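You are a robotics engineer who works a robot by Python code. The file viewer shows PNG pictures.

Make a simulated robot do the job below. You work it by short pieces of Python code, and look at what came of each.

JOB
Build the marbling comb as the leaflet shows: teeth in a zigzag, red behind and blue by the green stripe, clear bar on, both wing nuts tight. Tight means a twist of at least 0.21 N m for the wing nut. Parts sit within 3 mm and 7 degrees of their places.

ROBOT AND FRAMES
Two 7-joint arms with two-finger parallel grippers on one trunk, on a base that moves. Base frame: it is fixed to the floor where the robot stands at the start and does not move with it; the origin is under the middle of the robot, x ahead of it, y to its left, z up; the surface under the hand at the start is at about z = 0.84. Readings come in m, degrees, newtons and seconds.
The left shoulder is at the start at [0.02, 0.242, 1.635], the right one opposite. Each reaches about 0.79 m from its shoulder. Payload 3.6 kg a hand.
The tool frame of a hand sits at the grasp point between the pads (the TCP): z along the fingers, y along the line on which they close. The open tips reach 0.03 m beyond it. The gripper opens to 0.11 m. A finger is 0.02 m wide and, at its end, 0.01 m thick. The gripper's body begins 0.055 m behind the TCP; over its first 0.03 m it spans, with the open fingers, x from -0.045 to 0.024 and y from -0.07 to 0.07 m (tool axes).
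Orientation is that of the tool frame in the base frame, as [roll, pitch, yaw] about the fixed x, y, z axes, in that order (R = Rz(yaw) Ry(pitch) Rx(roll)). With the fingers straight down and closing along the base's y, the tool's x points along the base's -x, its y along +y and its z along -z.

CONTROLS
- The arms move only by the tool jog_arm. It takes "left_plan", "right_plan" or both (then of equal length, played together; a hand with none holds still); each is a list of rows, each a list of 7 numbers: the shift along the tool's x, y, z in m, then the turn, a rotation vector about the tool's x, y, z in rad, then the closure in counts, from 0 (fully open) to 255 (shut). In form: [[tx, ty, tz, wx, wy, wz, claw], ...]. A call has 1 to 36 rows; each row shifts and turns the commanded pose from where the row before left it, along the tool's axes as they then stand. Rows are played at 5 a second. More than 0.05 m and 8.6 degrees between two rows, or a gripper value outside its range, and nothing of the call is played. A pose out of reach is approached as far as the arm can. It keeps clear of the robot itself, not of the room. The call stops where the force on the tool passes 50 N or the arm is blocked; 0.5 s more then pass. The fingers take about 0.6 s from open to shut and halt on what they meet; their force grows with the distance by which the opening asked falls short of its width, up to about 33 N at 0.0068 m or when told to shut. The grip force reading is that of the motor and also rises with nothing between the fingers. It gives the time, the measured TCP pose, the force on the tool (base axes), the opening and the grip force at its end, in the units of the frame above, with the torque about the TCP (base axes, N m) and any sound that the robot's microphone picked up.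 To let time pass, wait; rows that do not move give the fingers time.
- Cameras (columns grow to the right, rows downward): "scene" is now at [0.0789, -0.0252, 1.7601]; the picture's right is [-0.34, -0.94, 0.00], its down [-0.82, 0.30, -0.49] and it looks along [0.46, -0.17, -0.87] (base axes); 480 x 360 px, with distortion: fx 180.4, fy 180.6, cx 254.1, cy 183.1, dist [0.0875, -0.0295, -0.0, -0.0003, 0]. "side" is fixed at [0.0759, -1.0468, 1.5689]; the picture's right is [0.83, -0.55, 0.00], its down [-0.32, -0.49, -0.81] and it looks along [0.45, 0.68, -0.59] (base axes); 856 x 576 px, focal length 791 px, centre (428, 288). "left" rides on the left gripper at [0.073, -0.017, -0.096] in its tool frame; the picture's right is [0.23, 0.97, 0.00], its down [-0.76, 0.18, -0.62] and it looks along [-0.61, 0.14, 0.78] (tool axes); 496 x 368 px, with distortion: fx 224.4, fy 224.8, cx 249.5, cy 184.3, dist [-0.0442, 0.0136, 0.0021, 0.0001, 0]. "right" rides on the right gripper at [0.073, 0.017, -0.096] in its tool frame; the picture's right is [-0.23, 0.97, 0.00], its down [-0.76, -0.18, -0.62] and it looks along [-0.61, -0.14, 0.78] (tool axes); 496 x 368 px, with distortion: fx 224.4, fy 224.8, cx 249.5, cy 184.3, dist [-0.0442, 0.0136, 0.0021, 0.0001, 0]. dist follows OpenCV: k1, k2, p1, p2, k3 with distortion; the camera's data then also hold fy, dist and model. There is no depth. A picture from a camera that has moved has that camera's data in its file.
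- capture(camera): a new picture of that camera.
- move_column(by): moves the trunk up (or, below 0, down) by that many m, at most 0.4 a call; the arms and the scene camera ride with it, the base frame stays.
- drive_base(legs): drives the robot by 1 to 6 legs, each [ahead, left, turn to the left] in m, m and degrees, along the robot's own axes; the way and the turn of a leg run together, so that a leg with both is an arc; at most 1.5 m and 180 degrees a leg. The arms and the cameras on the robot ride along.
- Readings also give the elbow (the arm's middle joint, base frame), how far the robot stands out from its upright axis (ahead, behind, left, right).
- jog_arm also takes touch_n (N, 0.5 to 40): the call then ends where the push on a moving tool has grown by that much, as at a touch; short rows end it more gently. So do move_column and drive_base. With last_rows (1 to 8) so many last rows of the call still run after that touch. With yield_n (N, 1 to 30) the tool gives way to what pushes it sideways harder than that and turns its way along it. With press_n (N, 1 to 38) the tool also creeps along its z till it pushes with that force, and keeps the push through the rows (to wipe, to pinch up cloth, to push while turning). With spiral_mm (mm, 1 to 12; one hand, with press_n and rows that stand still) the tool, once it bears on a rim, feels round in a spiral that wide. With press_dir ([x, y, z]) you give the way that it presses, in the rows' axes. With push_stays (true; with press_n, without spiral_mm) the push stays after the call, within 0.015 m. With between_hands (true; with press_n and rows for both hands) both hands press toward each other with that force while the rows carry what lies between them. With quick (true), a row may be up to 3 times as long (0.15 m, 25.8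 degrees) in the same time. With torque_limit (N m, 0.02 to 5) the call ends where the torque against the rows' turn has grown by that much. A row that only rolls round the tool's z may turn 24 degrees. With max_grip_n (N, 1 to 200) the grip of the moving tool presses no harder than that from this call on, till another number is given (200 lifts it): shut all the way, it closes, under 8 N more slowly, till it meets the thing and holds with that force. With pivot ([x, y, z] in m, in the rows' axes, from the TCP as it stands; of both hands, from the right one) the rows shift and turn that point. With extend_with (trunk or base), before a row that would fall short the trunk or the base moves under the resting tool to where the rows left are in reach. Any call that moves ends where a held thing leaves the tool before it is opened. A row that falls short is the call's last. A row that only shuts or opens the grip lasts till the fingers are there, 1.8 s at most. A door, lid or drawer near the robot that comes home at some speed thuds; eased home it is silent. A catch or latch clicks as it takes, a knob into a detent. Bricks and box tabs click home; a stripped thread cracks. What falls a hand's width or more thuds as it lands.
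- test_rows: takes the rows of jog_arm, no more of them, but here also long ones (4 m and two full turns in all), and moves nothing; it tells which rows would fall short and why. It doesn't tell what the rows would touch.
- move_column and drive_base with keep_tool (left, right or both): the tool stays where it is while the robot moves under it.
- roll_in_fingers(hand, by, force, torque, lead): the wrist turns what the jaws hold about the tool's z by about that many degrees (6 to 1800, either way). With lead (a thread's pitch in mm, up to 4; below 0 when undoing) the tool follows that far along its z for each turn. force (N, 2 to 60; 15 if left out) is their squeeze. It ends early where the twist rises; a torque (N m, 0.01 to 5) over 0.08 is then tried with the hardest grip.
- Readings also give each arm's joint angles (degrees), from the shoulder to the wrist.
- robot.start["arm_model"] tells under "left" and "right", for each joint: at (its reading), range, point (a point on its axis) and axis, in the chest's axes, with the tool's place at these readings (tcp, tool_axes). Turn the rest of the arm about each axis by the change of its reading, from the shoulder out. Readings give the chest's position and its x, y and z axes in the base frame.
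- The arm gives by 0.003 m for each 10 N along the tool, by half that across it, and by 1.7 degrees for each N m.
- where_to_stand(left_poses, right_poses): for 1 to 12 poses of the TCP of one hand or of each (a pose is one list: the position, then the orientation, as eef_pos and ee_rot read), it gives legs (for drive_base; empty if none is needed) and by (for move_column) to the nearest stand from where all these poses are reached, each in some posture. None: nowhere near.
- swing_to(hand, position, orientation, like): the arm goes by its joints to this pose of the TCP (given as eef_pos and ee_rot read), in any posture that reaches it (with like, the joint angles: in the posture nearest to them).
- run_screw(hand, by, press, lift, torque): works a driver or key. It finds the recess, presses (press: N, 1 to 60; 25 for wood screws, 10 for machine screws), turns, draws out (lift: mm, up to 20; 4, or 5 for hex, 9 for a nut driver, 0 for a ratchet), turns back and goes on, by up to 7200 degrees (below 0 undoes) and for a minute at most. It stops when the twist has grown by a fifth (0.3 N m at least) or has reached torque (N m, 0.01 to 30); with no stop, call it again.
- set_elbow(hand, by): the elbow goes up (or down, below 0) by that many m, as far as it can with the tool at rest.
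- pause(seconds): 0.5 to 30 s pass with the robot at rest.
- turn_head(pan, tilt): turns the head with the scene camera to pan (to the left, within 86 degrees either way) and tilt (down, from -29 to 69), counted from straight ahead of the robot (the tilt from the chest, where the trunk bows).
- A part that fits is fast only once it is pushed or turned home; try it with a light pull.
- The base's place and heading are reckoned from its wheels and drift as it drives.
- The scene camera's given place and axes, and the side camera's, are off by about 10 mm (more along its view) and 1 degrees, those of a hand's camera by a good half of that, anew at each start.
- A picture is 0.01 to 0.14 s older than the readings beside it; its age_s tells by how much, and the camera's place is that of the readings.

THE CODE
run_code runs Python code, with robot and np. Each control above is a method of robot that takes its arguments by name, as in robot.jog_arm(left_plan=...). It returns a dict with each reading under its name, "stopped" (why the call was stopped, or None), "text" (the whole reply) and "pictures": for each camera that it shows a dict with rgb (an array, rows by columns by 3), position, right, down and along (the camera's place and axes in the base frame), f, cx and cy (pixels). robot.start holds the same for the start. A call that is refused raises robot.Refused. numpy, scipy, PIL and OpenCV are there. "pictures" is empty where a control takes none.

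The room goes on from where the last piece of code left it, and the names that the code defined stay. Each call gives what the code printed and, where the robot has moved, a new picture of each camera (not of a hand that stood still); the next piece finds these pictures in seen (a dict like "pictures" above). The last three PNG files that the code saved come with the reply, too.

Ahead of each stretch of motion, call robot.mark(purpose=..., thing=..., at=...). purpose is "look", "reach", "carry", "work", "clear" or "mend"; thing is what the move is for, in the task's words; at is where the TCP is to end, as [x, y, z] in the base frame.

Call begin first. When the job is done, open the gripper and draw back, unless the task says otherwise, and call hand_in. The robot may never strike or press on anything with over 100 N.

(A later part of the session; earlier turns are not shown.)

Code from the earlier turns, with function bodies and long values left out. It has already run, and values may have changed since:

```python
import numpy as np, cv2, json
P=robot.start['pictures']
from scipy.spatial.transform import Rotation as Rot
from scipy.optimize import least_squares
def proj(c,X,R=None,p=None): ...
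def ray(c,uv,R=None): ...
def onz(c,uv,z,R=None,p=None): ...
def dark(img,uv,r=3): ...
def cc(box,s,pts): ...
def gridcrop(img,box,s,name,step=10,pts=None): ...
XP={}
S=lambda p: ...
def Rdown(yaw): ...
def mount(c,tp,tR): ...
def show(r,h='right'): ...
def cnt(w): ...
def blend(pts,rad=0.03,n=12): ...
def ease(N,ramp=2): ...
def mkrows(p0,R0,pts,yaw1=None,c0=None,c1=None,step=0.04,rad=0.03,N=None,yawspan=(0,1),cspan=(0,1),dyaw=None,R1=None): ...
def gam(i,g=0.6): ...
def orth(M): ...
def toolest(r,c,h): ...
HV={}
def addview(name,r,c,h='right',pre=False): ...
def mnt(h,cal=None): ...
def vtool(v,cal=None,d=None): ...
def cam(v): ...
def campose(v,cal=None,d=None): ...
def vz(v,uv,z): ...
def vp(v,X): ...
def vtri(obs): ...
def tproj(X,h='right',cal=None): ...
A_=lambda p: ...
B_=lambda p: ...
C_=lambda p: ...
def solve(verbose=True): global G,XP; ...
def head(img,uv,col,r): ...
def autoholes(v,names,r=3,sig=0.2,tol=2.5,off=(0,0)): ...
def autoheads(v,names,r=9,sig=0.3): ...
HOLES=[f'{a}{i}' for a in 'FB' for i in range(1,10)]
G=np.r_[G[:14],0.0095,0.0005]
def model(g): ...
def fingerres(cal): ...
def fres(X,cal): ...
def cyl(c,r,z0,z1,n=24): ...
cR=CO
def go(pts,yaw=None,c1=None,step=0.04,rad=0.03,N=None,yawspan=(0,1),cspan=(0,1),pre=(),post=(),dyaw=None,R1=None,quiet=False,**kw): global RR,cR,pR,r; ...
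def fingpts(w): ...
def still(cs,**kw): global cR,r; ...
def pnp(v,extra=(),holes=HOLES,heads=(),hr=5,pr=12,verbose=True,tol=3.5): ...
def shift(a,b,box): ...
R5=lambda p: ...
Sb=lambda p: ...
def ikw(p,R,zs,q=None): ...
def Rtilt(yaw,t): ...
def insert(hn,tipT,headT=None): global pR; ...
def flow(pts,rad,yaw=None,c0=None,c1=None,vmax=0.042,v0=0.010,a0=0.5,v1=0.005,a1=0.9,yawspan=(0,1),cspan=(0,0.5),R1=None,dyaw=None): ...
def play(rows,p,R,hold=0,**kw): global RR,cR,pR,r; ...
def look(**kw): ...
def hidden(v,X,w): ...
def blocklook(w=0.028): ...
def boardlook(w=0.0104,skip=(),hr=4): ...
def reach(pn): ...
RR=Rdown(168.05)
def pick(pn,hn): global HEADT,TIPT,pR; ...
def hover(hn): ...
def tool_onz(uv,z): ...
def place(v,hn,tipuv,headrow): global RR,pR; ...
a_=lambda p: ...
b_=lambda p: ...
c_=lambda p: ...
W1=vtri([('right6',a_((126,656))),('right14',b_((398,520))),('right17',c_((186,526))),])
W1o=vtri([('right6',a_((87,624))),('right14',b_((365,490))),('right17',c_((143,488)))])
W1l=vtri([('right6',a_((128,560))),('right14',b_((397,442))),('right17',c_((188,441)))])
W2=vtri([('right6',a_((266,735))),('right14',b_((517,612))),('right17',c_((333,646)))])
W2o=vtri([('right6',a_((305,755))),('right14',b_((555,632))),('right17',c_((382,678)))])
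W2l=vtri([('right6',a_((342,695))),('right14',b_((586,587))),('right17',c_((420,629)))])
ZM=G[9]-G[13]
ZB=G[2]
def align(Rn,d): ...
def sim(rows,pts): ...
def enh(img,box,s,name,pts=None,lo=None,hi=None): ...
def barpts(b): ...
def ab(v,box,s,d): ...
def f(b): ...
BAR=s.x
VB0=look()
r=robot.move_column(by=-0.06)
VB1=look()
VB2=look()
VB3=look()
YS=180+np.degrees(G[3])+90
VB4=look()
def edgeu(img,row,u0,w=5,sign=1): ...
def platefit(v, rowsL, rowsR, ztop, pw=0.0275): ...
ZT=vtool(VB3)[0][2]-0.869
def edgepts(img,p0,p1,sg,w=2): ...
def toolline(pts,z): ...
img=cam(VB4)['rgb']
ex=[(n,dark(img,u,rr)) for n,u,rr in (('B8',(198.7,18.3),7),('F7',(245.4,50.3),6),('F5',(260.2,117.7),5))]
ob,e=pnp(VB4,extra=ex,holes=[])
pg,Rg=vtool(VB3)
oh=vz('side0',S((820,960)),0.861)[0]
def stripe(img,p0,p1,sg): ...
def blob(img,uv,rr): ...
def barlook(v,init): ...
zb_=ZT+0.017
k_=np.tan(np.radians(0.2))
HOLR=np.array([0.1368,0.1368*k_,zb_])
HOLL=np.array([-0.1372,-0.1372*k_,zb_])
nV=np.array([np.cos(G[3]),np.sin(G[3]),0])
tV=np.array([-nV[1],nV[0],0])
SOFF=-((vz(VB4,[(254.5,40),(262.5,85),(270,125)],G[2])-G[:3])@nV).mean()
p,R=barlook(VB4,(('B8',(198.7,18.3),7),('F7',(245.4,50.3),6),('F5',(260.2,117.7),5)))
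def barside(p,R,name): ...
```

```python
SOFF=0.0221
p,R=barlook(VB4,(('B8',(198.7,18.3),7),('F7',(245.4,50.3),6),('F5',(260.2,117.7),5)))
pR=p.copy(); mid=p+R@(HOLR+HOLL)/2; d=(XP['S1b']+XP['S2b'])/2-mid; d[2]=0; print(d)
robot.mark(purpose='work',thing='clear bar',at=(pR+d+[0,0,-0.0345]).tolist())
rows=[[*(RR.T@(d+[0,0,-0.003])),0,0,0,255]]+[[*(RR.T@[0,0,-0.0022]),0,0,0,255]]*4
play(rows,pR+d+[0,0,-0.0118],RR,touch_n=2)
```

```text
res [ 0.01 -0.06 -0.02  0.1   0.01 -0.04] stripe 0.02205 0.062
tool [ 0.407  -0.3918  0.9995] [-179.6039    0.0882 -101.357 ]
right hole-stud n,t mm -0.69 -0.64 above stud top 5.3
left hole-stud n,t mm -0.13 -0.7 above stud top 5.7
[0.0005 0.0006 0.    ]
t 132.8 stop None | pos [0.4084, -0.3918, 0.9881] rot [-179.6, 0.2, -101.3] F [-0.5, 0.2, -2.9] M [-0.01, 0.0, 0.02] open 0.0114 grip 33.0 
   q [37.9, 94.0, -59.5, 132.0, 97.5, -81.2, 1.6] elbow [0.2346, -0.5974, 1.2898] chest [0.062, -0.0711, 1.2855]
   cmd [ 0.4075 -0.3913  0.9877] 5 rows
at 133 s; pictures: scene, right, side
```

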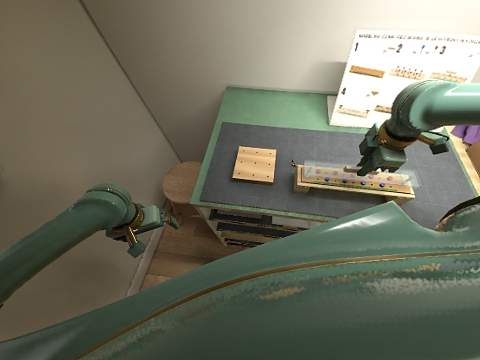

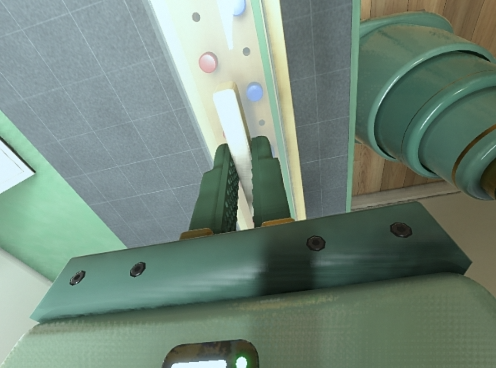

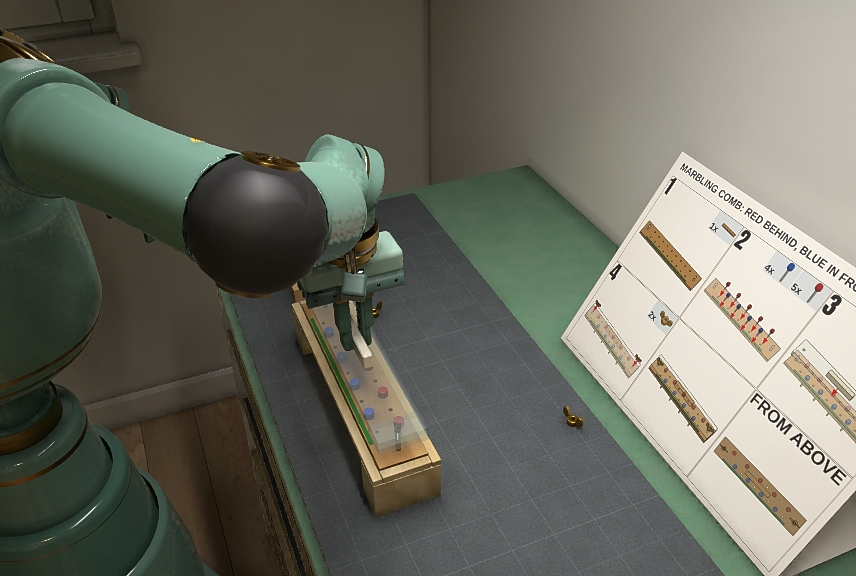

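```python
rows=[[*(RR.T@[0,0,-0.004]),0,0,0,255]]*5+[[*(RR.T@[0,0,-0.0012]),0,0,0,255]]*4
p0=pR.copy()
play(rows,pR+[0,0,-0.0248],RR,touch_n=3); print(r['text'].split('\n')[-1]); print('expected rest z',ZB+zb_)
```

```text
t 133.8 stop stopped in row 3 (right hand): the force on the tool changed by as much as was asked; the commanded pose now lies on the row's line, as far along as the tool got | pos [0.4086, -0.3911, 0.9858] rot [-179.6, 0.1, -101.3] F [0.2, 0.2, -2.1] M [-0.01, -0.01, -0.04] open 0.0114 grip 32.8 
   q [37.6, 93.5, -59.5, 131.7, 97.0, -81.2, 1.8] elbow [0.2364, -0.5993, 1.286] chest [0.062, -0.0711, 1.2855]
   cmd [ 0.4075 -0.3913  0.9629] 9 rows
stopped in row 3 (right hand): the force on the tool changed by as much as was asked; the commanded pose now lies on the row's line, as far along as the tool got
expected rest z 0.9652739882925923
at 134 s; pictures: scene, side
```

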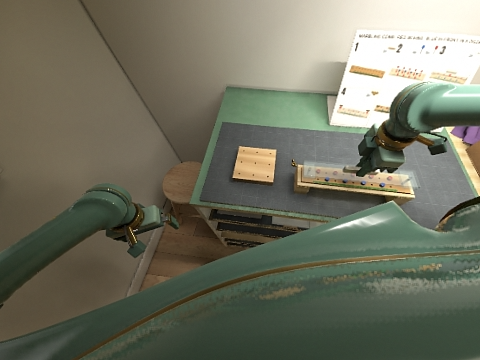

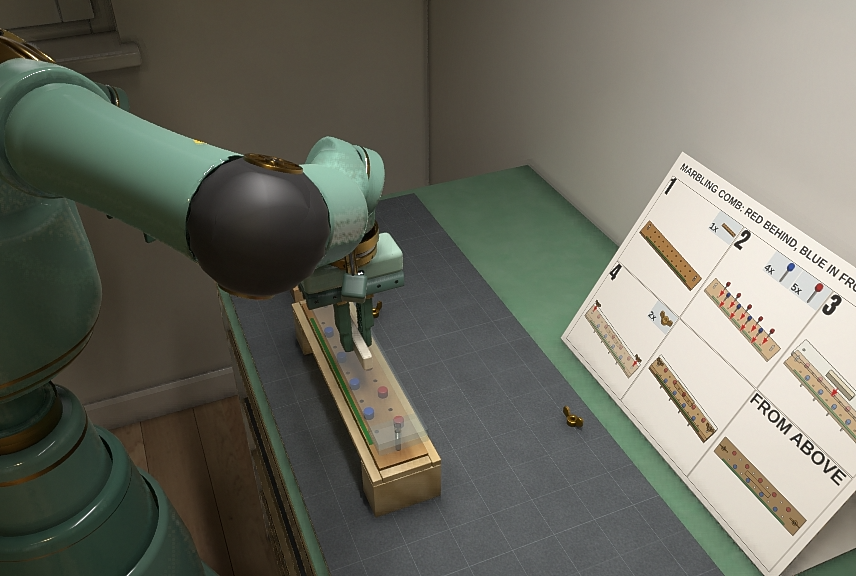

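```python
pR=np.array([0.4075,-0.3913,0.9855])
VB5=look()
q=vp(VB5,np.array([XP[n] for n in ('B8','F7','F5')])); print(q)
p,R=barlook(VB5,(('B8',q[0],7),('F7',q[1],7),('F5',q[2],5)))
img=cam(VB5)['rgb']
print('back top',toolline(edgepts(img,(143.5,4),(210.5,166),1),ZT))
for vv in (VB3,VB4,VB5): print(shift(cam(VB4)['rgb'].astype(float),cam(vv)['rgb'].astype(float),(222,84,240,100)))
barside(p,R,'a.png')
gridcrop(gam(img,2.0),(140,0,310,235),5.5,'b.png',pts=vp(VB5,np.array([XP[h] for h in HOLES])))
sc=robot.capture(camera='scene')['pictures']['scene']; gridcrop(sc['rgb'],(285,150,425,205),10,'c.png')
```

```text
[[195.9224  15.7983]
 [246.8035  50.9088]
 [262.1903 122.9068]]
res [ 0.05 -0.07 -0.07  0.1   0.02 -0.02] stripe 0.02206 0.055
tool [ 0.4083 -0.3902  0.9846] [-179.6387   -0.0018 -101.3269]
right hole-stud n,t mm 0.35 1.2 above stud top -9.4
left hole-stud n,t mm 0.77 1.14 above stud top -9.4
back top (np.float64(0.155), np.float64(-27.71), np.float64(0.225))
(array([1.6585, 4.8761], dtype=float32), 0.946)
(array([0., 0.], dtype=float32), 1.0)
Traceback (most recent call last):
  File "code61", line 8, in <module>
    for vv in (VB3,VB4,VB5): print(shift(cam(VB4)['rgb'].astype(float),cam(vv)['rgb'].astype(float),(222,84,240,100)))
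                                   ~~~~~^^^^^^^^^^^^^^^^^^^^^^^^^^^^^^^^^^^^^^^^^^^^^^^^^^^^^^^^^^^^^^^^^^^^^^^^^^^^^
  File "code22", line 5, in shift
    W=np.eye(2,3,dtype=np.float32); c,W=cv2.findTransformECC(A,B,W,cv2.MOTION_TRANSLATION,(3,100,1e-6),None,3); return W[:,2],round(c,3)
                                        ~~~~~~~~~~~~~~~~~~~~^^^^^^^^^^^^^^^^^^^^^^^^^^^^^^^^^^^^^^^^^^^^^^^^^^
cv2.error: OpenCV(4.12.0) /io/opencv/modules/video/src/ecc.cpp:574: error: (-7:Iterations do not converge) NaN encountered. in function 'findTransformECC'
at 134 s; pictures: none, as the robot has not moved
```

```python
barside(p,R,'a.png')
gridcrop(gam(img,2.0),(140,0,310,235),5.5,'b.png',pts=vp(VB5,np.array([XP[h] for h in HOLES])))
sd=robot.capture(camera='side')['pictures']['side']['rgb']
for n in ('F5','F7','B6','B8','F9'): print(n,(blob(sd,vp('side0',XP[n])[0],4)-vp('side0',XP[n])[0]).round(2))
```

```text
F5 [ 0.61 -0.04]
F7 [0.66 0.1 ]
B6 [ 0.51 -0.04]
B8 [0.64 0.01]
F9 [ 0.67 -0.11]
at 134 s; pictures: a.png, b.png
```

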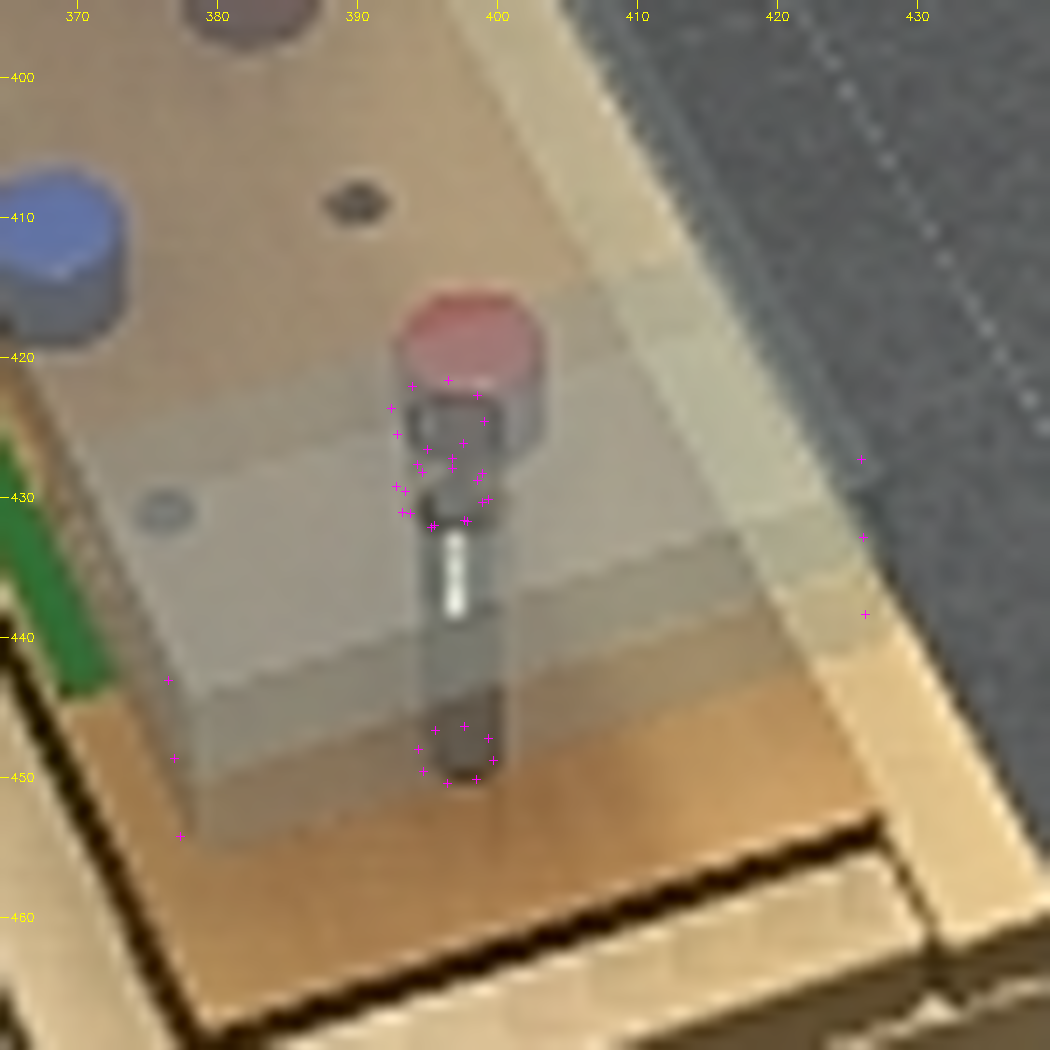

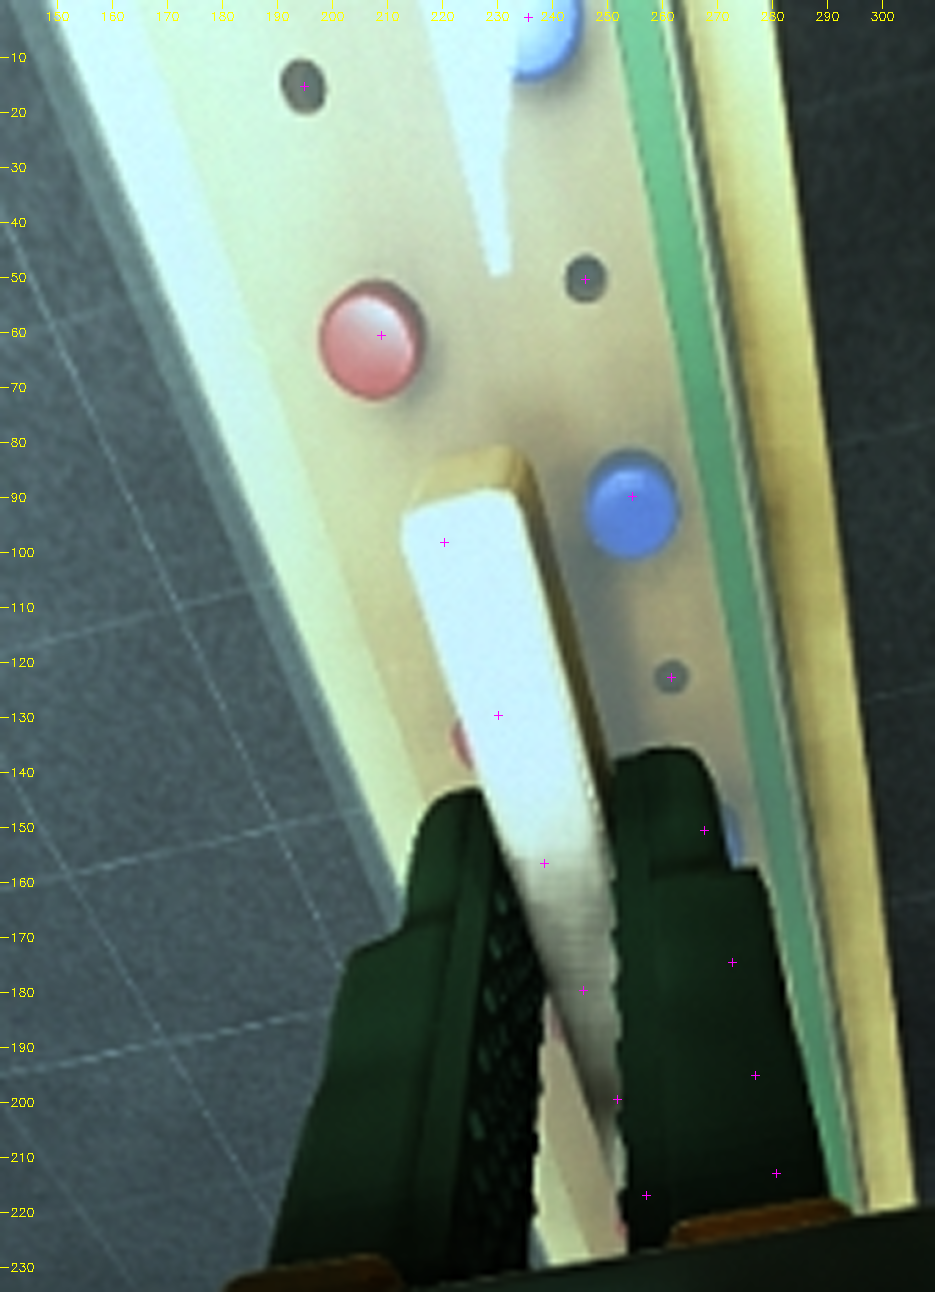

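```python
pR=p.copy(); d=-0.0005*nV-0.0012*tV
robot.mark(purpose='work',thing='clear bar',at=(pR+d+[0,0,-0.0195]).tolist())
rows=[[*(RR.T@d),0,0,0,255],[*(RR.T@[0,0,-0.0004]),0,0,0,255]]+[[*(RR.T@[0,0,-0.0015]),0,0,0,255]]*3+[[*(RR.T@[0,0,-0.004]),0,0,0,255]]*3+[[*(RR.T@[0,0,-0.0012]),0,0,0,255]]*4
play(rows,pR+d+[0,0,-0.0217],RR,touch_n=3); print(r['text'].split('\n')[-1])
```

```text
t 136.3 stop stopped in row 10 (right hand): the force on the tool changed by as much as was asked; the commanded pose now lies on the row's line, as far along as the tool got | pos [0.4064, -0.3918, 0.9685] rot [-179.6, 0.2, -101.3] F [0.0, 0.9, -3.2] M [0.0, 0.01, 0.02] open 0.0114 grip 33.2 
   q [36.0, 92.3, -61.1, 130.3, 93.4, -78.6, 1.2] elbow [0.243, -0.5988, 1.2831] chest [0.062, -0.071, 1.2855]
   cmd [ 0.4076 -0.3912  0.9629] 12 rows
stopped in row 10 (right hand): the force on the tool changed by as much as was asked; the commanded pose now lies on the row's line, as far along as the tool got
at 136 s; pictures: scene, right, side
```

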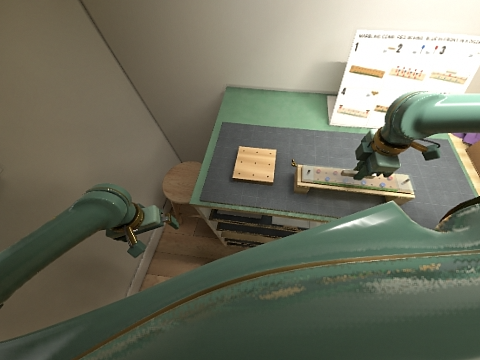

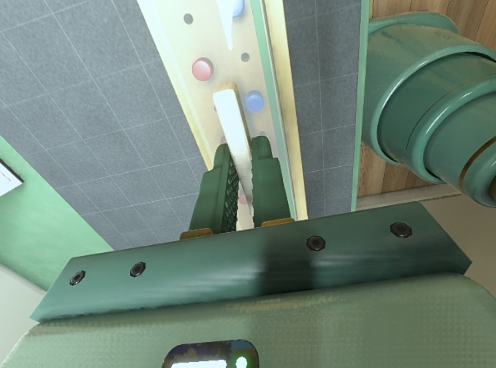

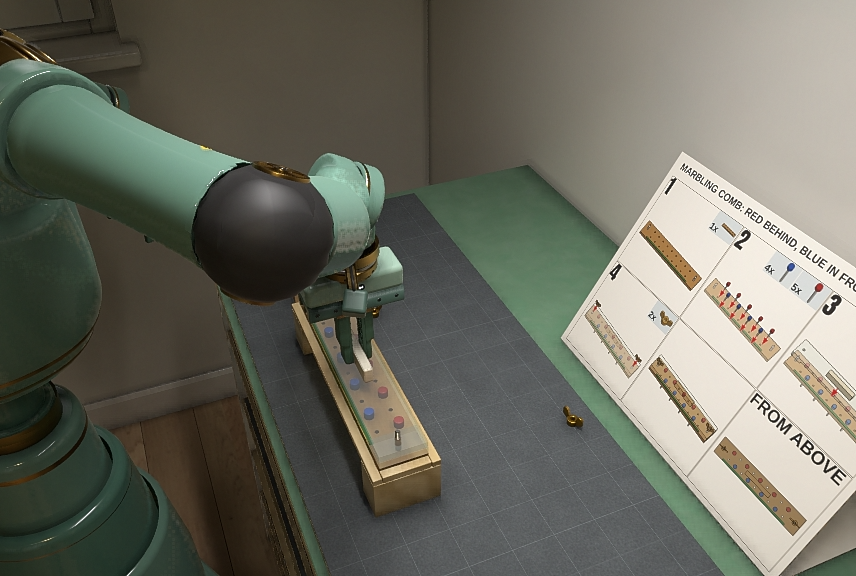

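```python
pR=np.array([0.4076,-0.3912,0.967])
VB6=look(); q=vp(VB6,np.array([XP[n] for n in ('B8','F7','F5')])); print(q)
p,R=barlook(VB6,(('B8',q[0],8),('F7',q[1],7),('F5',q[2],5)))
assert p[2]<0.9685
pR=p.copy()
robot.mark(purpose='clear',thing='clear bar',at=pR.tolist())
still([cnt(0.03),cnt(0.03)])
VB7=look(); q=vp(VB7,np.array([XP[n] for n in ('B8','F7','F5')])); 
gridcrop(gam(cam(VB7)['rgb'],1.5),(140,0,310,235),5,'b.png',pts=vp(VB7,np.array([XP[h] for h in HOLES])))
sd=robot.capture(camera='side')['pictures']['side']['rgb']; gridcrop(sd,(365,395,440,470),14,'a.png')
# second nut, from the views so far
for vv in ('right5','right2'): print(vp(vv,XP['N2']))
enh(cam('right5')['rgb'],(105,220,150,255),22,'c.png',lo=20,hi=200)
```

```text
[[187.3805  19.5317]
 [244.0914  57.7943]
 [261.2627 134.4793]]
res [-0.13 -0.03  0.68  0.77 -0.06 -3.73] stripe 0.02152 0.043
tool [ 0.4076 -0.3913  0.9645] [-179.551     0.0591 -101.3087]
right hole-stud n,t mm 0.02 -0.0 above stud top -29.6
left hole-stud n,t mm 0.35 -0.06 above stud top -29.3
t 137.1 stop None | pos [0.4081, -0.3926, 0.9696] rot [-179.6, 0.2, -101.3] F [0.5, 0.7, -0.6] M [0.01, 0.03, -0.01] open 0.0304 grip 0.0 
   q [36.0, 92.4, -61.0, 130.2, 93.6, -78.5, 0.9] elbow [0.2397, -0.5977, 1.2813] chest [0.0619, -0.071, 1.2856]
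[[128.8536 236.9246]]
[[126.6275 196.6493]]
at 137 s; pictures: scene, right, side, b.png, a.png, c.png
```

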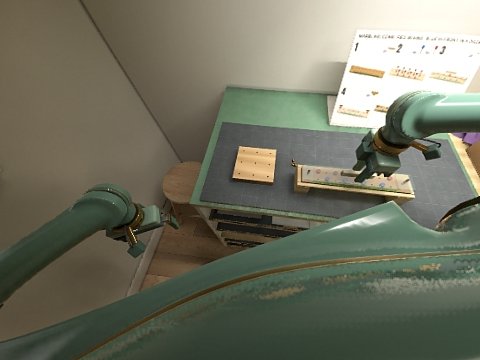

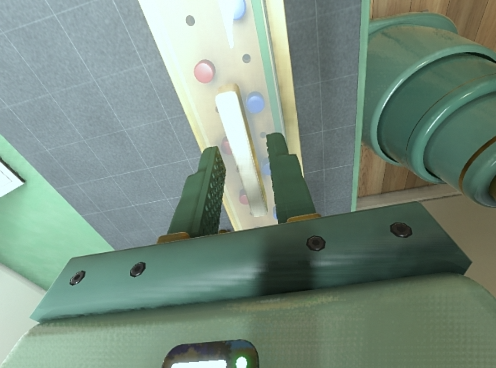

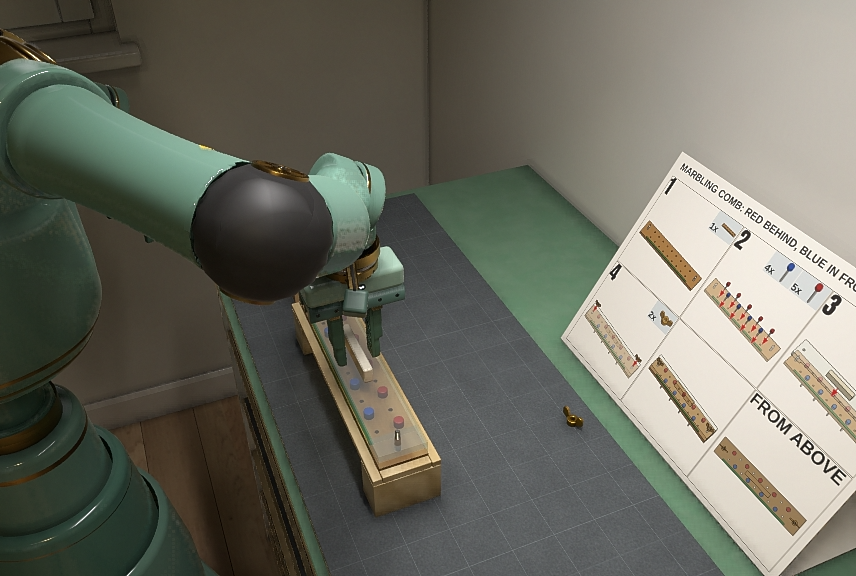

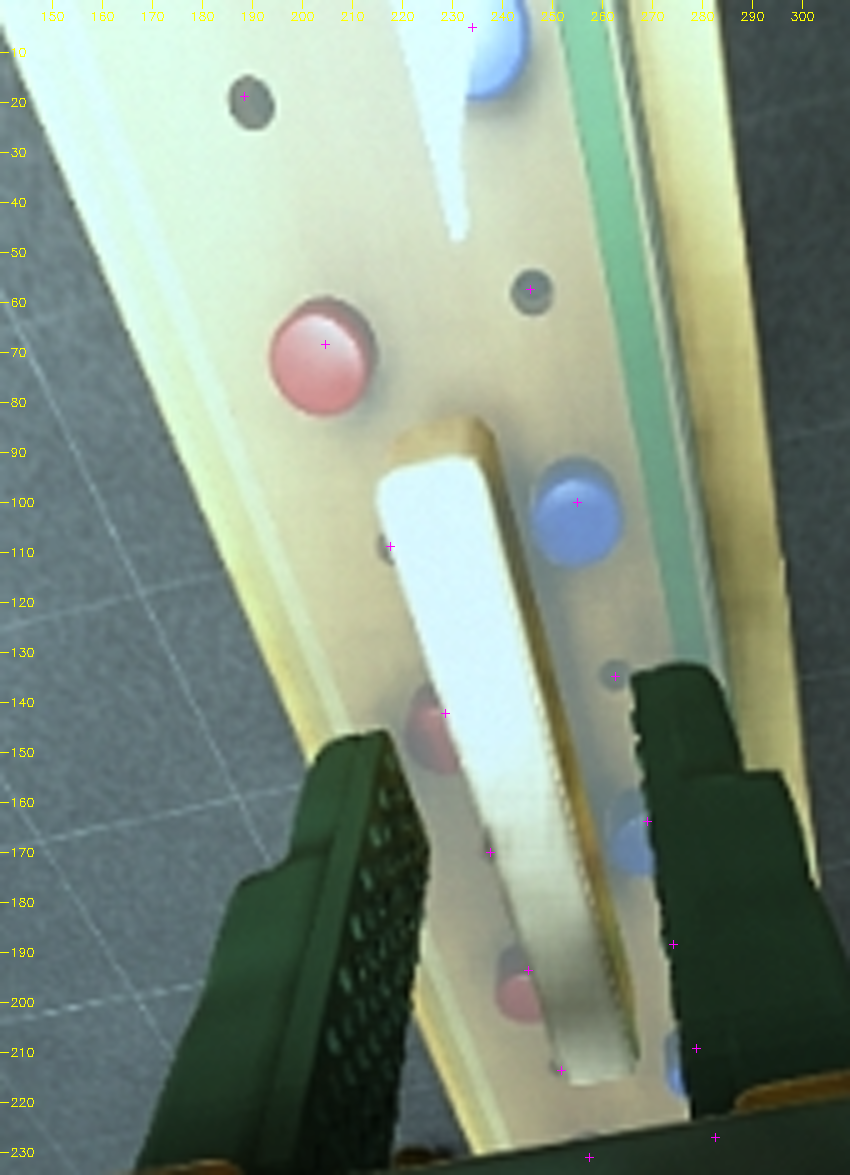

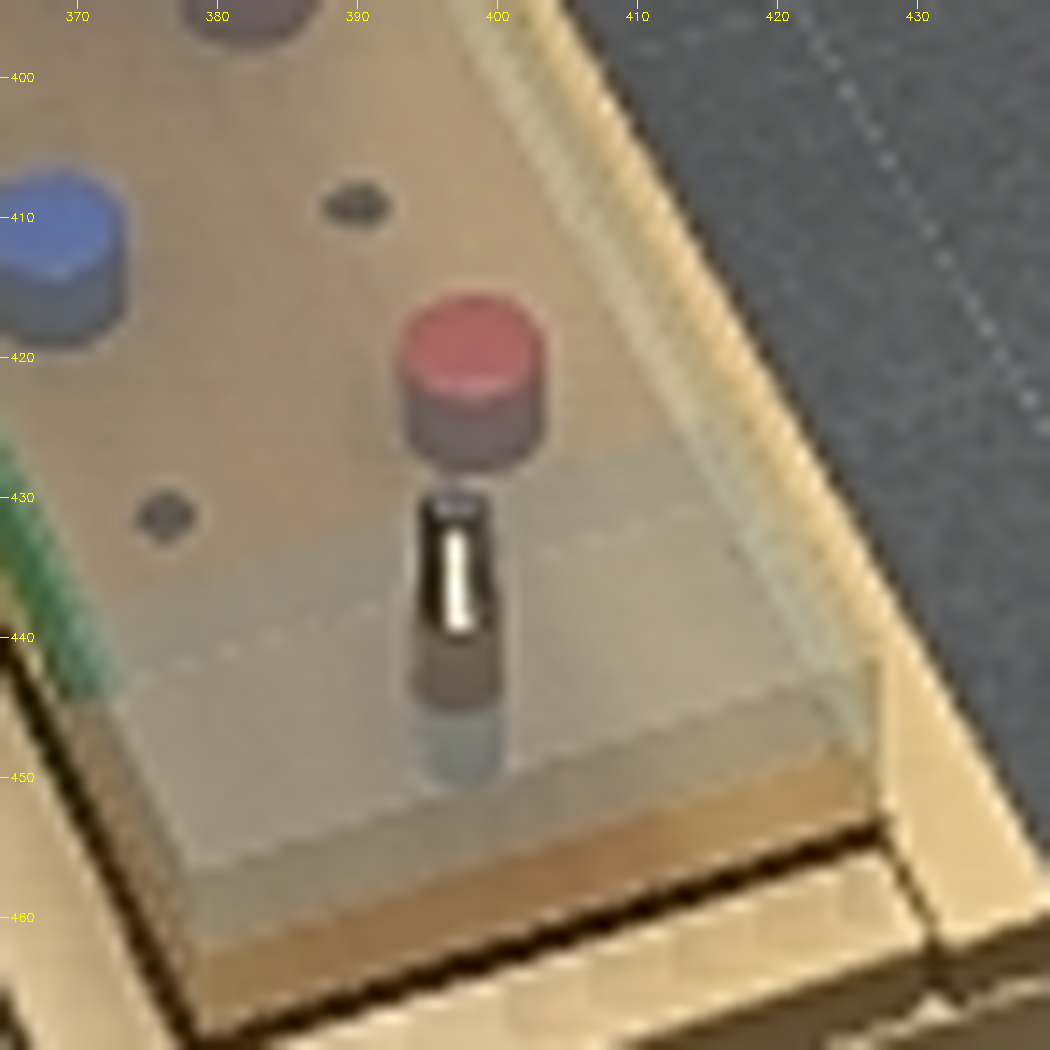

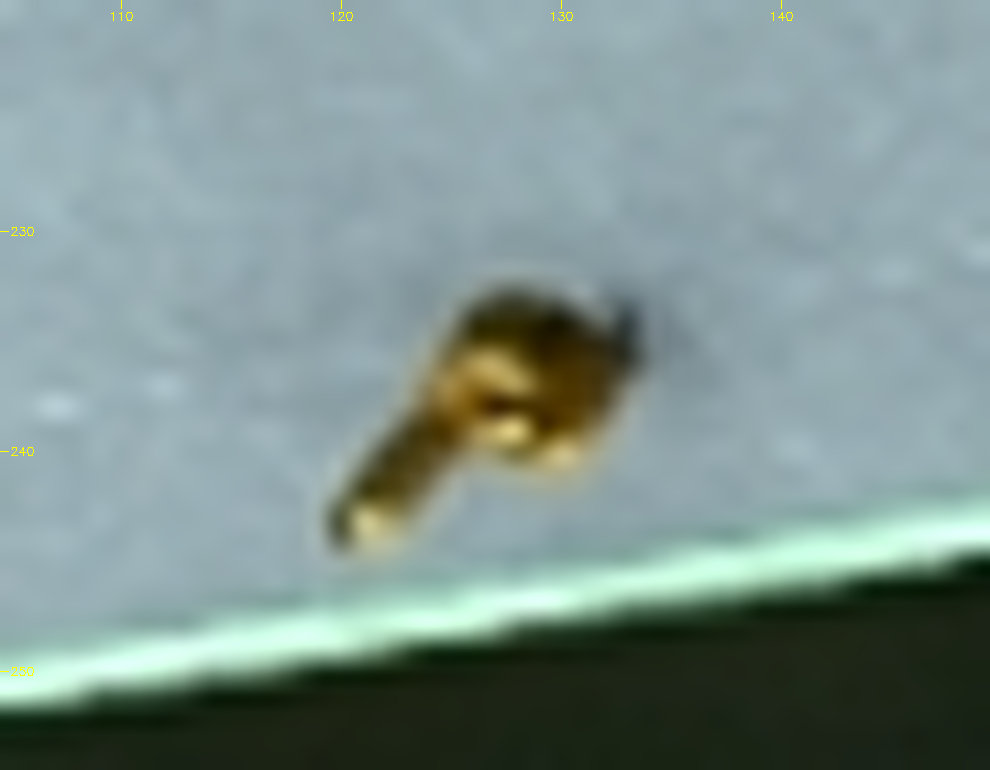

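```python
def tool_onx(uv,x):
    mp,mR=mnt('right'); d=ray(P['right'],uv,mR)[0]; return mp+d*(x-mp[0])/d[0]
for pt in [(845,135),(900,303),(972,308),(1030,510),(1075,590)]: print((tool_onx(C_(pt),0.0097)-[0,0.0159,0]).round(4))
for pt in [(255,115),(395,267),(495,270),(655,432),(925,698)]: print((tool_onx(A_(pt),0.0097)-[0,0.055,0]).round(4))
print('brass',tool_onx((457.5,199),0.012)-[0,0.055,0],tool_onx((430,194),0.012)-[0,0.055,0])
# nut now
sd=robot.capture(camera='side')['pictures']['side']['rgb']
print('nut shift since start',shift(P['side']['rgb'].astype(float),cam(VB1)['rgb'].astype(float)*0+0,(0,0,1,1)) if False else '')
wd=np.array(W2o[0]+W2l[0]+W2[0])/3-np.array(W1o[0]+W1l[0]+W1[0])/3; WA=np.degrees(np.arctan2(wd[1],wd[0])); print('wing dir',WA,np.degrees(np.arctan2(*(W2o[0]-W1o[0])[1::-1])),np.degrees(np.arctan2(*(W2l[0]-W1l[0])[1::-1])))
N1=np.array([0.5183,-0.2396,ZM]); c=np.array([np.cos(np.radians(WA)),np.sin(np.radians(WA)),0]); e=np.array([-c[1],c[0],0])
for op in (0.036,0.038,0.040):
    for th in (0.010,0.015):
        print(op,th,[((N1-c*(op/2+th)+e*s-XP['J1'])@nV*1e3).round(1) for s in (-0.01,0.01)],[((N1-c*(op/2+th)+e*s-XP['J1'])@tV*1e3).round(1) for s in (-0.01,0.01)])
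print('stud rel',(XP['S1b']-N1)@c,(XP['S1b']-N1)@e)
print('jig corner check',vtri([('right14',b_((85,517))),('right5',R5((256,778))),('side0',cc((260,200),8,[(693,727)])[0])]),vz('right14',b_((325,245)),ZM))
```

```text
[0.0097 0.0107 0.0249]
[0.0097 0.011  0.0027]
[0.0097 0.0148 0.0006]
[ 0.0097  0.0143 -0.0188]
[ 0.0097  0.0151 -0.0254]
[0.0097 0.0098 0.0278]
[0.0097 0.01   0.0029]
[0.0097 0.015  0.0003]
[ 0.0097  0.015  -0.0186]
[ 0.0097  0.0154 -0.0408]
brass [ 0.012   0.0188 -0.048 ] [ 0.012   0.0129 -0.0439]
nut shift since start 
wing dir 15.193321336227667 14.990537102274082 16.995864177572837
0.036 0.01 [np.float64(18.8), np.float64(9.8)] [np.float64(-17.7), np.float64(0.2)]
0.036 0.015 [np.float64(14.3), np.float64(5.3)] [np.float64(-19.9), np.float64(-2.0)]
0.038 0.01 [np.float64(17.9), np.float64(8.9)] [np.float64(-18.1), np.float64(-0.2)]
0.038 0.015 [np.float64(13.4), np.float64(4.4)] [np.float64(-20.3), np.float64(-2.5)]
0.04 0.01 [np.float64(17.0), np.float64(8.0)] [np.float64(-18.6), np.float64(-0.7)]
0.04 0.015 [np.float64(12.5), np.float64(3.5)] [np.float64(-20.8), np.float64(-2.9)]
stud rel -0.08481994055449363 0.005260246294425105
jig corner check (array([ 0.479 , -0.2363,  0.9093]), [array([0.33, 0.19]), array([-0.15, -0.03]), array([-0.1 , -0.01])]) [[ 0.4786 -0.236   0.852 ]]
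at 137 s; pictures: none, as the robot has not moved
```

```python
pR=np.array([0.4078,-0.3917,0.9672]); CN_=cnt(0.039); YN=270+15.3
ZN=ZM+0.003+0.03
hov=np.r_[N1[:2],0.955]
rows,p_,R_=flow([np.r_[pR[:2],1.01],np.r_[hov[:2],1.0],hov],[0.025,0.03],yaw=YN,c0=cR,c1=CN_,vmax=0.035,v0=0.012,a0=0.8,yawspan=(0.2,0.85),cspan=(0.2,0.6))
print(sim(rows,[np.array([0,0,0.03])])[:,0].round(3).T)
robot.mark(purpose='reach',thing='wing nut',at=np.r_[N1[:2],ZN].tolist())
play(rows,p_,R_,hold=1)
```

```text
[[ 0.408  0.415  0.434  0.452  0.471  0.489  0.508  0.518  0.518  0.518]
 [-0.392 -0.382 -0.356 -0.331 -0.305 -0.28  -0.254 -0.24  -0.24  -0.24 ]
 [ 0.953  0.977  0.978  0.976  0.974  0.973  0.969  0.948  0.932  0.925]]
t 139.6 stop None | pos [0.5174, -0.2388, 0.9572] rot [-179.6, -0.2, -74.5] F [-0.5, 0.1, -0.5] M [0.02, 0.01, -0.01] open 0.0393 grip 0.2 
   q [48.8, 51.9, -56.6, 107.4, 100.6, -113.7, -6.3] elbow [0.357, -0.4807, 1.1434] chest [0.062, -0.0708, 1.2856]
   cmd [ 0.5183 -0.2396  0.955 ] 11 rows
at 140 s; pictures: scene, right, side
```

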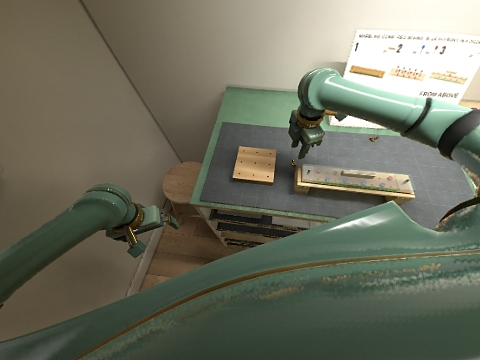

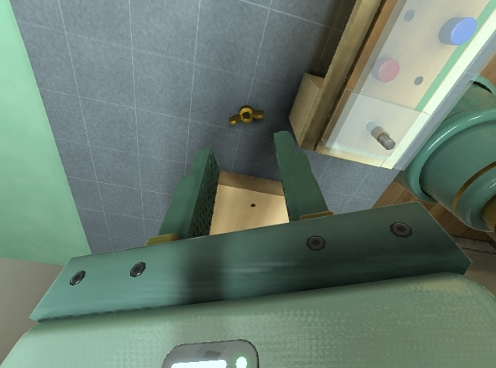

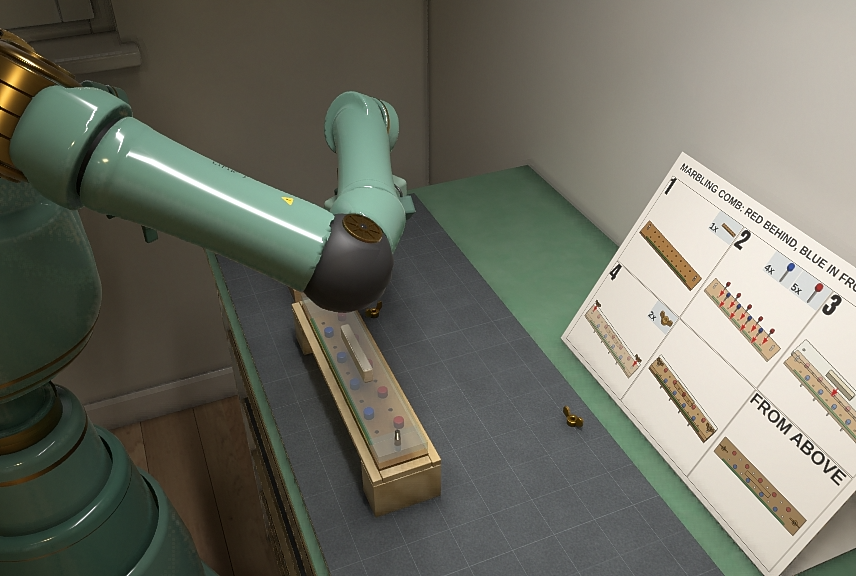

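```python
VN0=look(); img=cam(VN0)['rgb']
q=vp(VN0,np.array([XP[n] for n in ('F1','B2','H10')])); print(q)
ex=[(n,blob(img,u,rr)) for n,u,rr in (('F1',q[0],7),('B2',q[1],8),('H10',q[2],4))]
ob,e=pnp(VN0,extra=ex,holes=[]); print(e); p,R=vtool(VN0); print(p,Rot.from_matrix(R).as_euler('xyz',degrees=True))
def nutpts(c,ang):
    d=np.array([np.cos(np.radians(ang)),np.sin(np.radians(ang)),0]); c=np.array(c,float)
    return np.vstack([cyl(c,0.003,0.0065,0.0065,8)[:8],cyl(c,0.0068,0,0,12)[:12]]+[c+d*s*r_+[0,0,z] for s in(1,-1) for r_,z in((0.0153,0.0065),(0.0153,0.0145),(0.0097,0.016))])
gridcrop(gam(img,0.7),(218,92,275,138),18,'a.png',step=5,pts=vp(VN0,nutpts(N1,15.3)))
gridcrop(gam(img,1.3),(320,85,430,180),10,'b.png',pts=vp(VN0,cyl(XP['S1b'],0.003,0.017,0.0287,8)))
```

```text
[[418.435   81.2309]
 [409.1985  15.9903]
 [252.7714 205.3357]]
right44 n 3 rms 0.11 d [-0.18  0.35  0.27 -0.02  0.01 -0.03]
[[-0.1326  0.1759]
 [ 0.0856 -0.1046]
 [ 0.0376 -0.015 ]]
[ 0.5179 -0.2389  0.9556] [-179.6334   -0.2326  -74.547 ]
at 140 s; pictures: a.png, b.png
```

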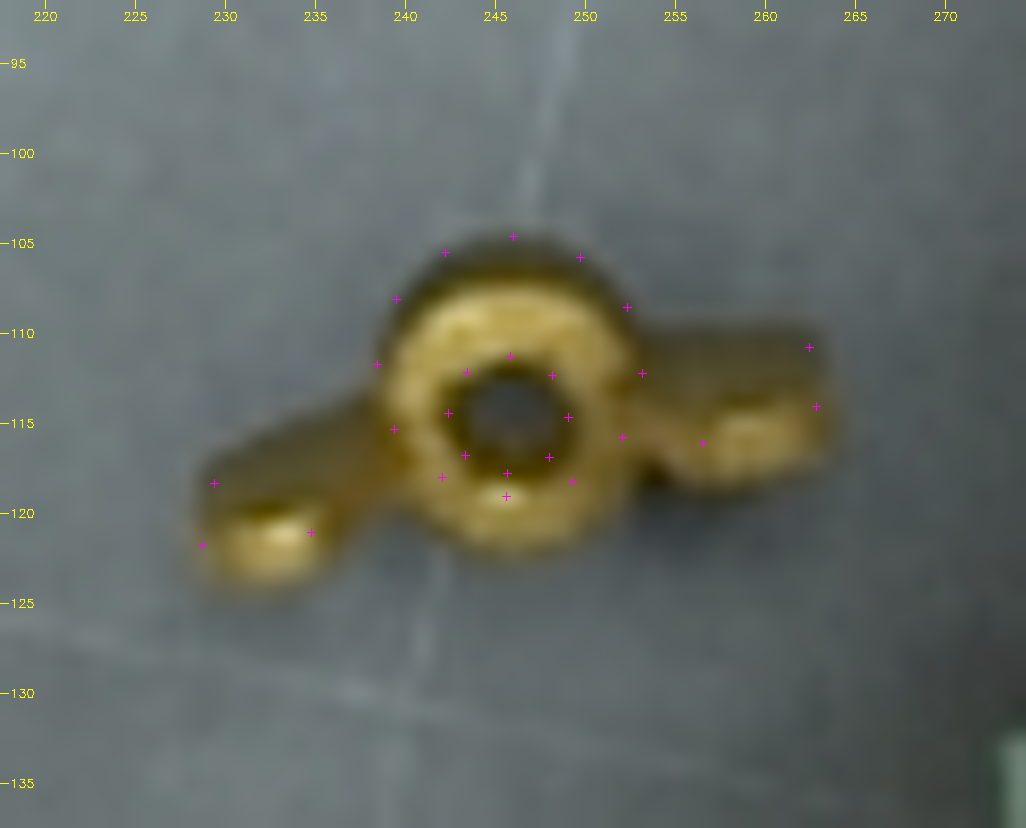

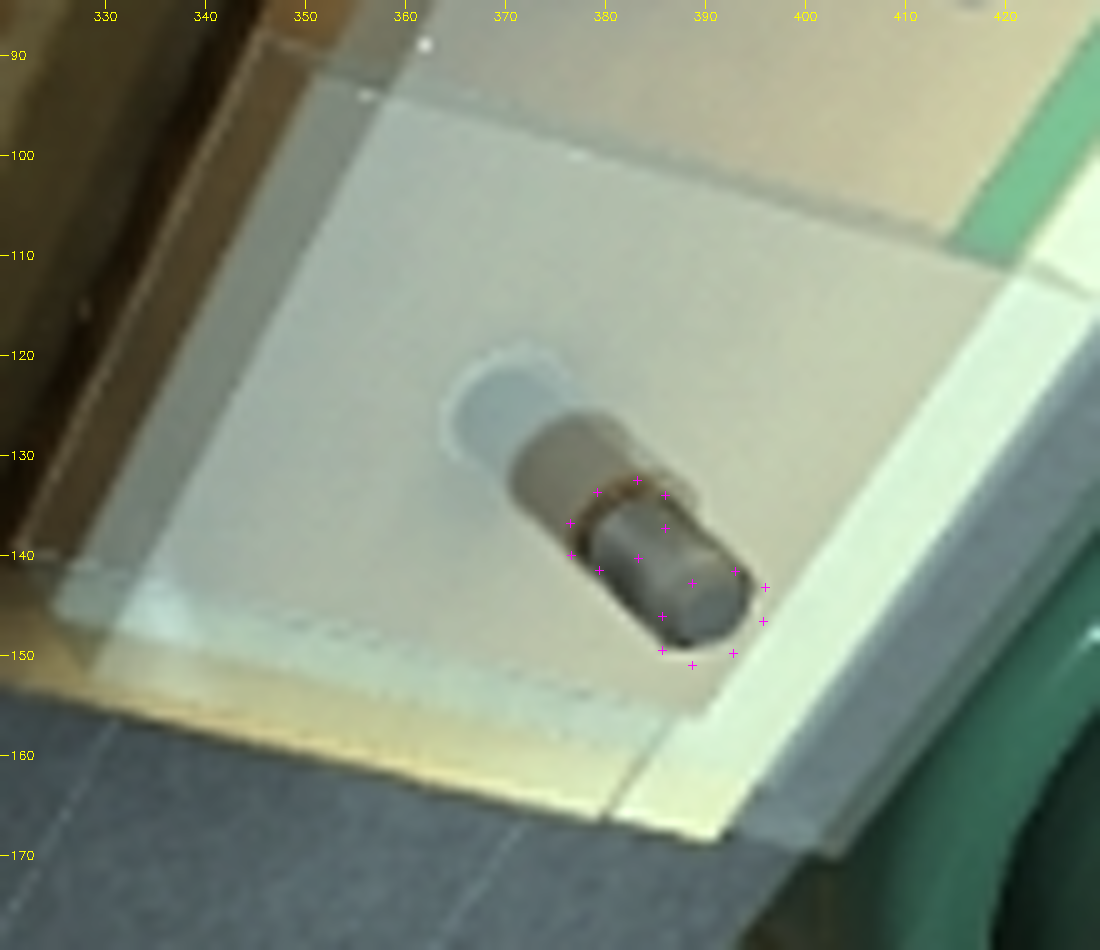

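```python
Nc=vz(VN0,(245.9,114.7),ZM+0.0065)[0]; print(Nc)
pR=p.copy(); RR=Rot.from_euler('xyz',[-179.68,-0.08,YN-360],degrees=True).as_matrix()
tg=np.r_[Nc[:2],ZN]
robot.mark(purpose='reach',thing='wing nut',at=tg.tolist())
play(*mkrows(pR,RR,[tg+[0,0,0.055],tg],YN,cR,N=5,rad=0.01,yawspan=(0,0.2)),touch_n=3)
VN1=look(); img=cam(VN1)['rgb']
gridcrop(gam(img,0.7),(195,120,305,195),10,'a.png',step=5,pts=tproj(np.array([[x,y,z] for x,y,z in [(0,0,0.033-0.0065),(0,0.0153,0.033-0.0145),(0,-0.0153,0.033-0.0145),(0.0068,0,0.033)]])))
```

```text
[ 0.5182 -0.2395  0.8585]
t 142.9 stop None | pos [0.5181, -0.2411, 0.8852] rot [-180.0, 0.0, -74.6] F [-0.5, 0.2, -0.2] M [0.01, -0.02, 0.01] open 0.0393 grip 0.1 
   q [41.5, 47.9, -56.9, 99.3, 88.8, -103.6, -15.4] elbow [0.3428, -0.4678, 1.1135] chest [0.0619, -0.0709, 1.2856]
   cmd [ 0.5182 -0.2395  0.885 ] 5 rows
at 143 s; pictures: scene, right, side, a.png
```

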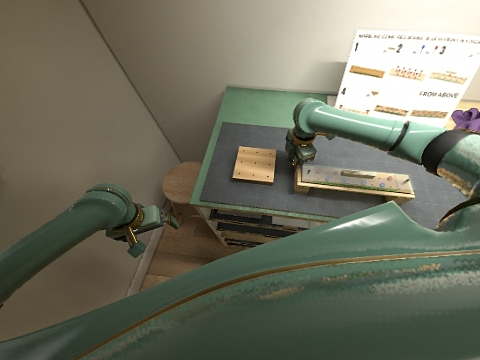

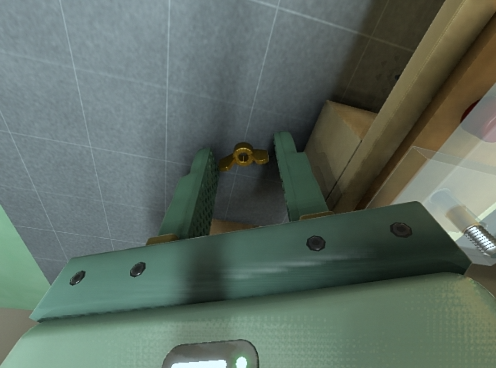

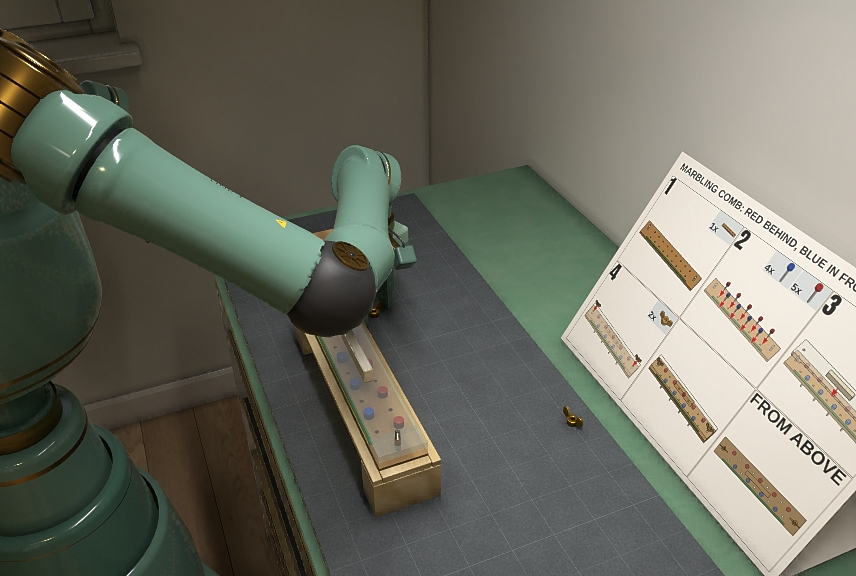

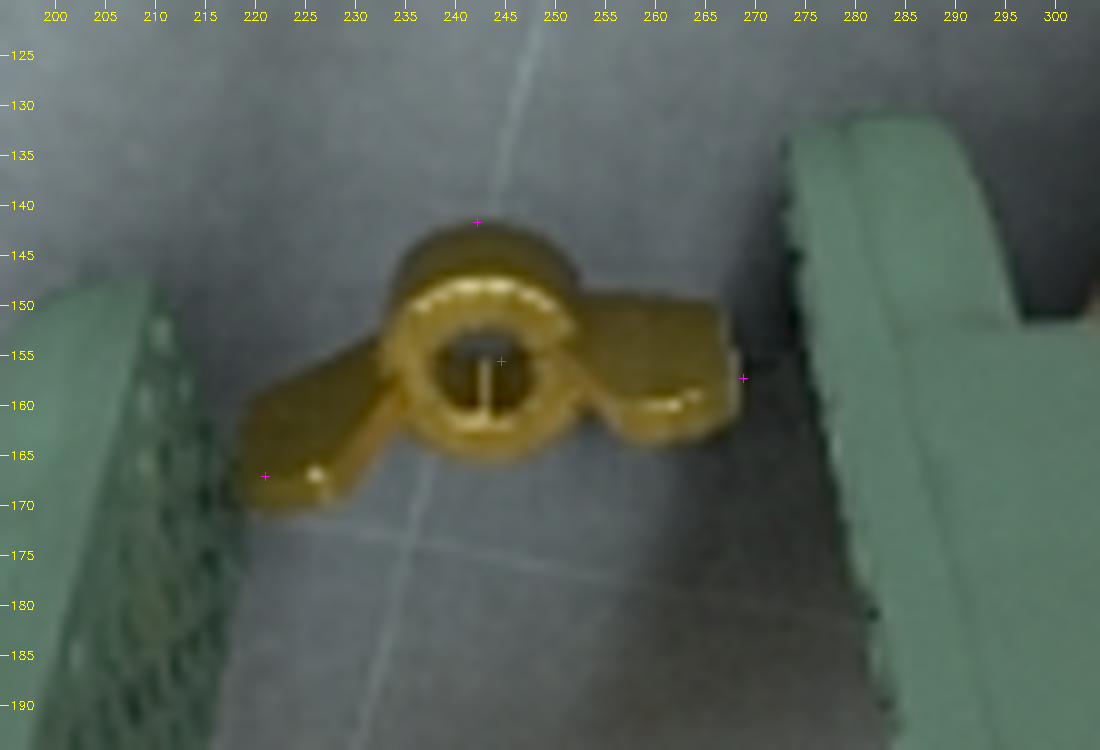

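```python
o=tool_onz((243.0,156.5),0.0265); print(o)
play([[o[0],o[1],0,0,0,0,255]],pR,RR,max_grip_n=20)
g0=robot.capture(camera='right')['pictures']['right']['rgb']
assert 0.026<r['right_opening']<0.033
robot.mark(purpose='carry',thing='wing nut',at=(pR+[0,0,0.03]).tolist())
play(*mkrows(pR,RR,[pR+[0,0,0.03]],None,255,N=3),hold=1)
g1=robot.capture(camera='right')['pictures']['right']['rgb']
pp=tproj(np.array([(0,0,0.033-0.0065),(0,0.0153,0.033-0.0145),(0,-0.0153,0.033-0.0145),(0.0068,0,0.033)]))
gridcrop(gam(g0,0.7),(205,125,285,185),12,'a.png',step=5,pts=pp); gridcrop(gam(g1,0.7),(205,125,285,185),12,'b.png',step=5,pts=pp)
```

```text
[-0.0004 -0.0012  0.0265]
t 143.6 stop None | pos [0.5179, -0.2395, 0.8845] rot [179.9, 0.0, -74.6] F [0.4, 0.5, -0.2] M [0.01, -0.02, 0.02] open 0.0312 grip 18.8 
   q [41.7, 47.8, -56.9, 99.1, 89.0, -103.8, -15.4] elbow [0.3455, -0.4679, 1.1104] chest [0.062, -0.0709, 1.2856]
   cmd [ 0.5182 -0.2395  0.885 ] 1 rows
t 144.5 stop None | pos [0.5187, -0.2408, 0.9166] rot [179.9, 0.0, -74.6] F [0.0, 0.4, -0.1] M [0.0, -0.06, -0.02] open 0.0312 grip 18.5 
   q [44.8, 49.6, -57.0, 102.7, 94.0, -108.1, -11.6] elbow [0.3539, -0.4723, 1.1282] chest [0.062, -0.0709, 1.2856]
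   cmd [ 0.5182 -0.2395  0.915 ] 4 rows
at 145 s; pictures: scene, right, side, a.png, b.png
```

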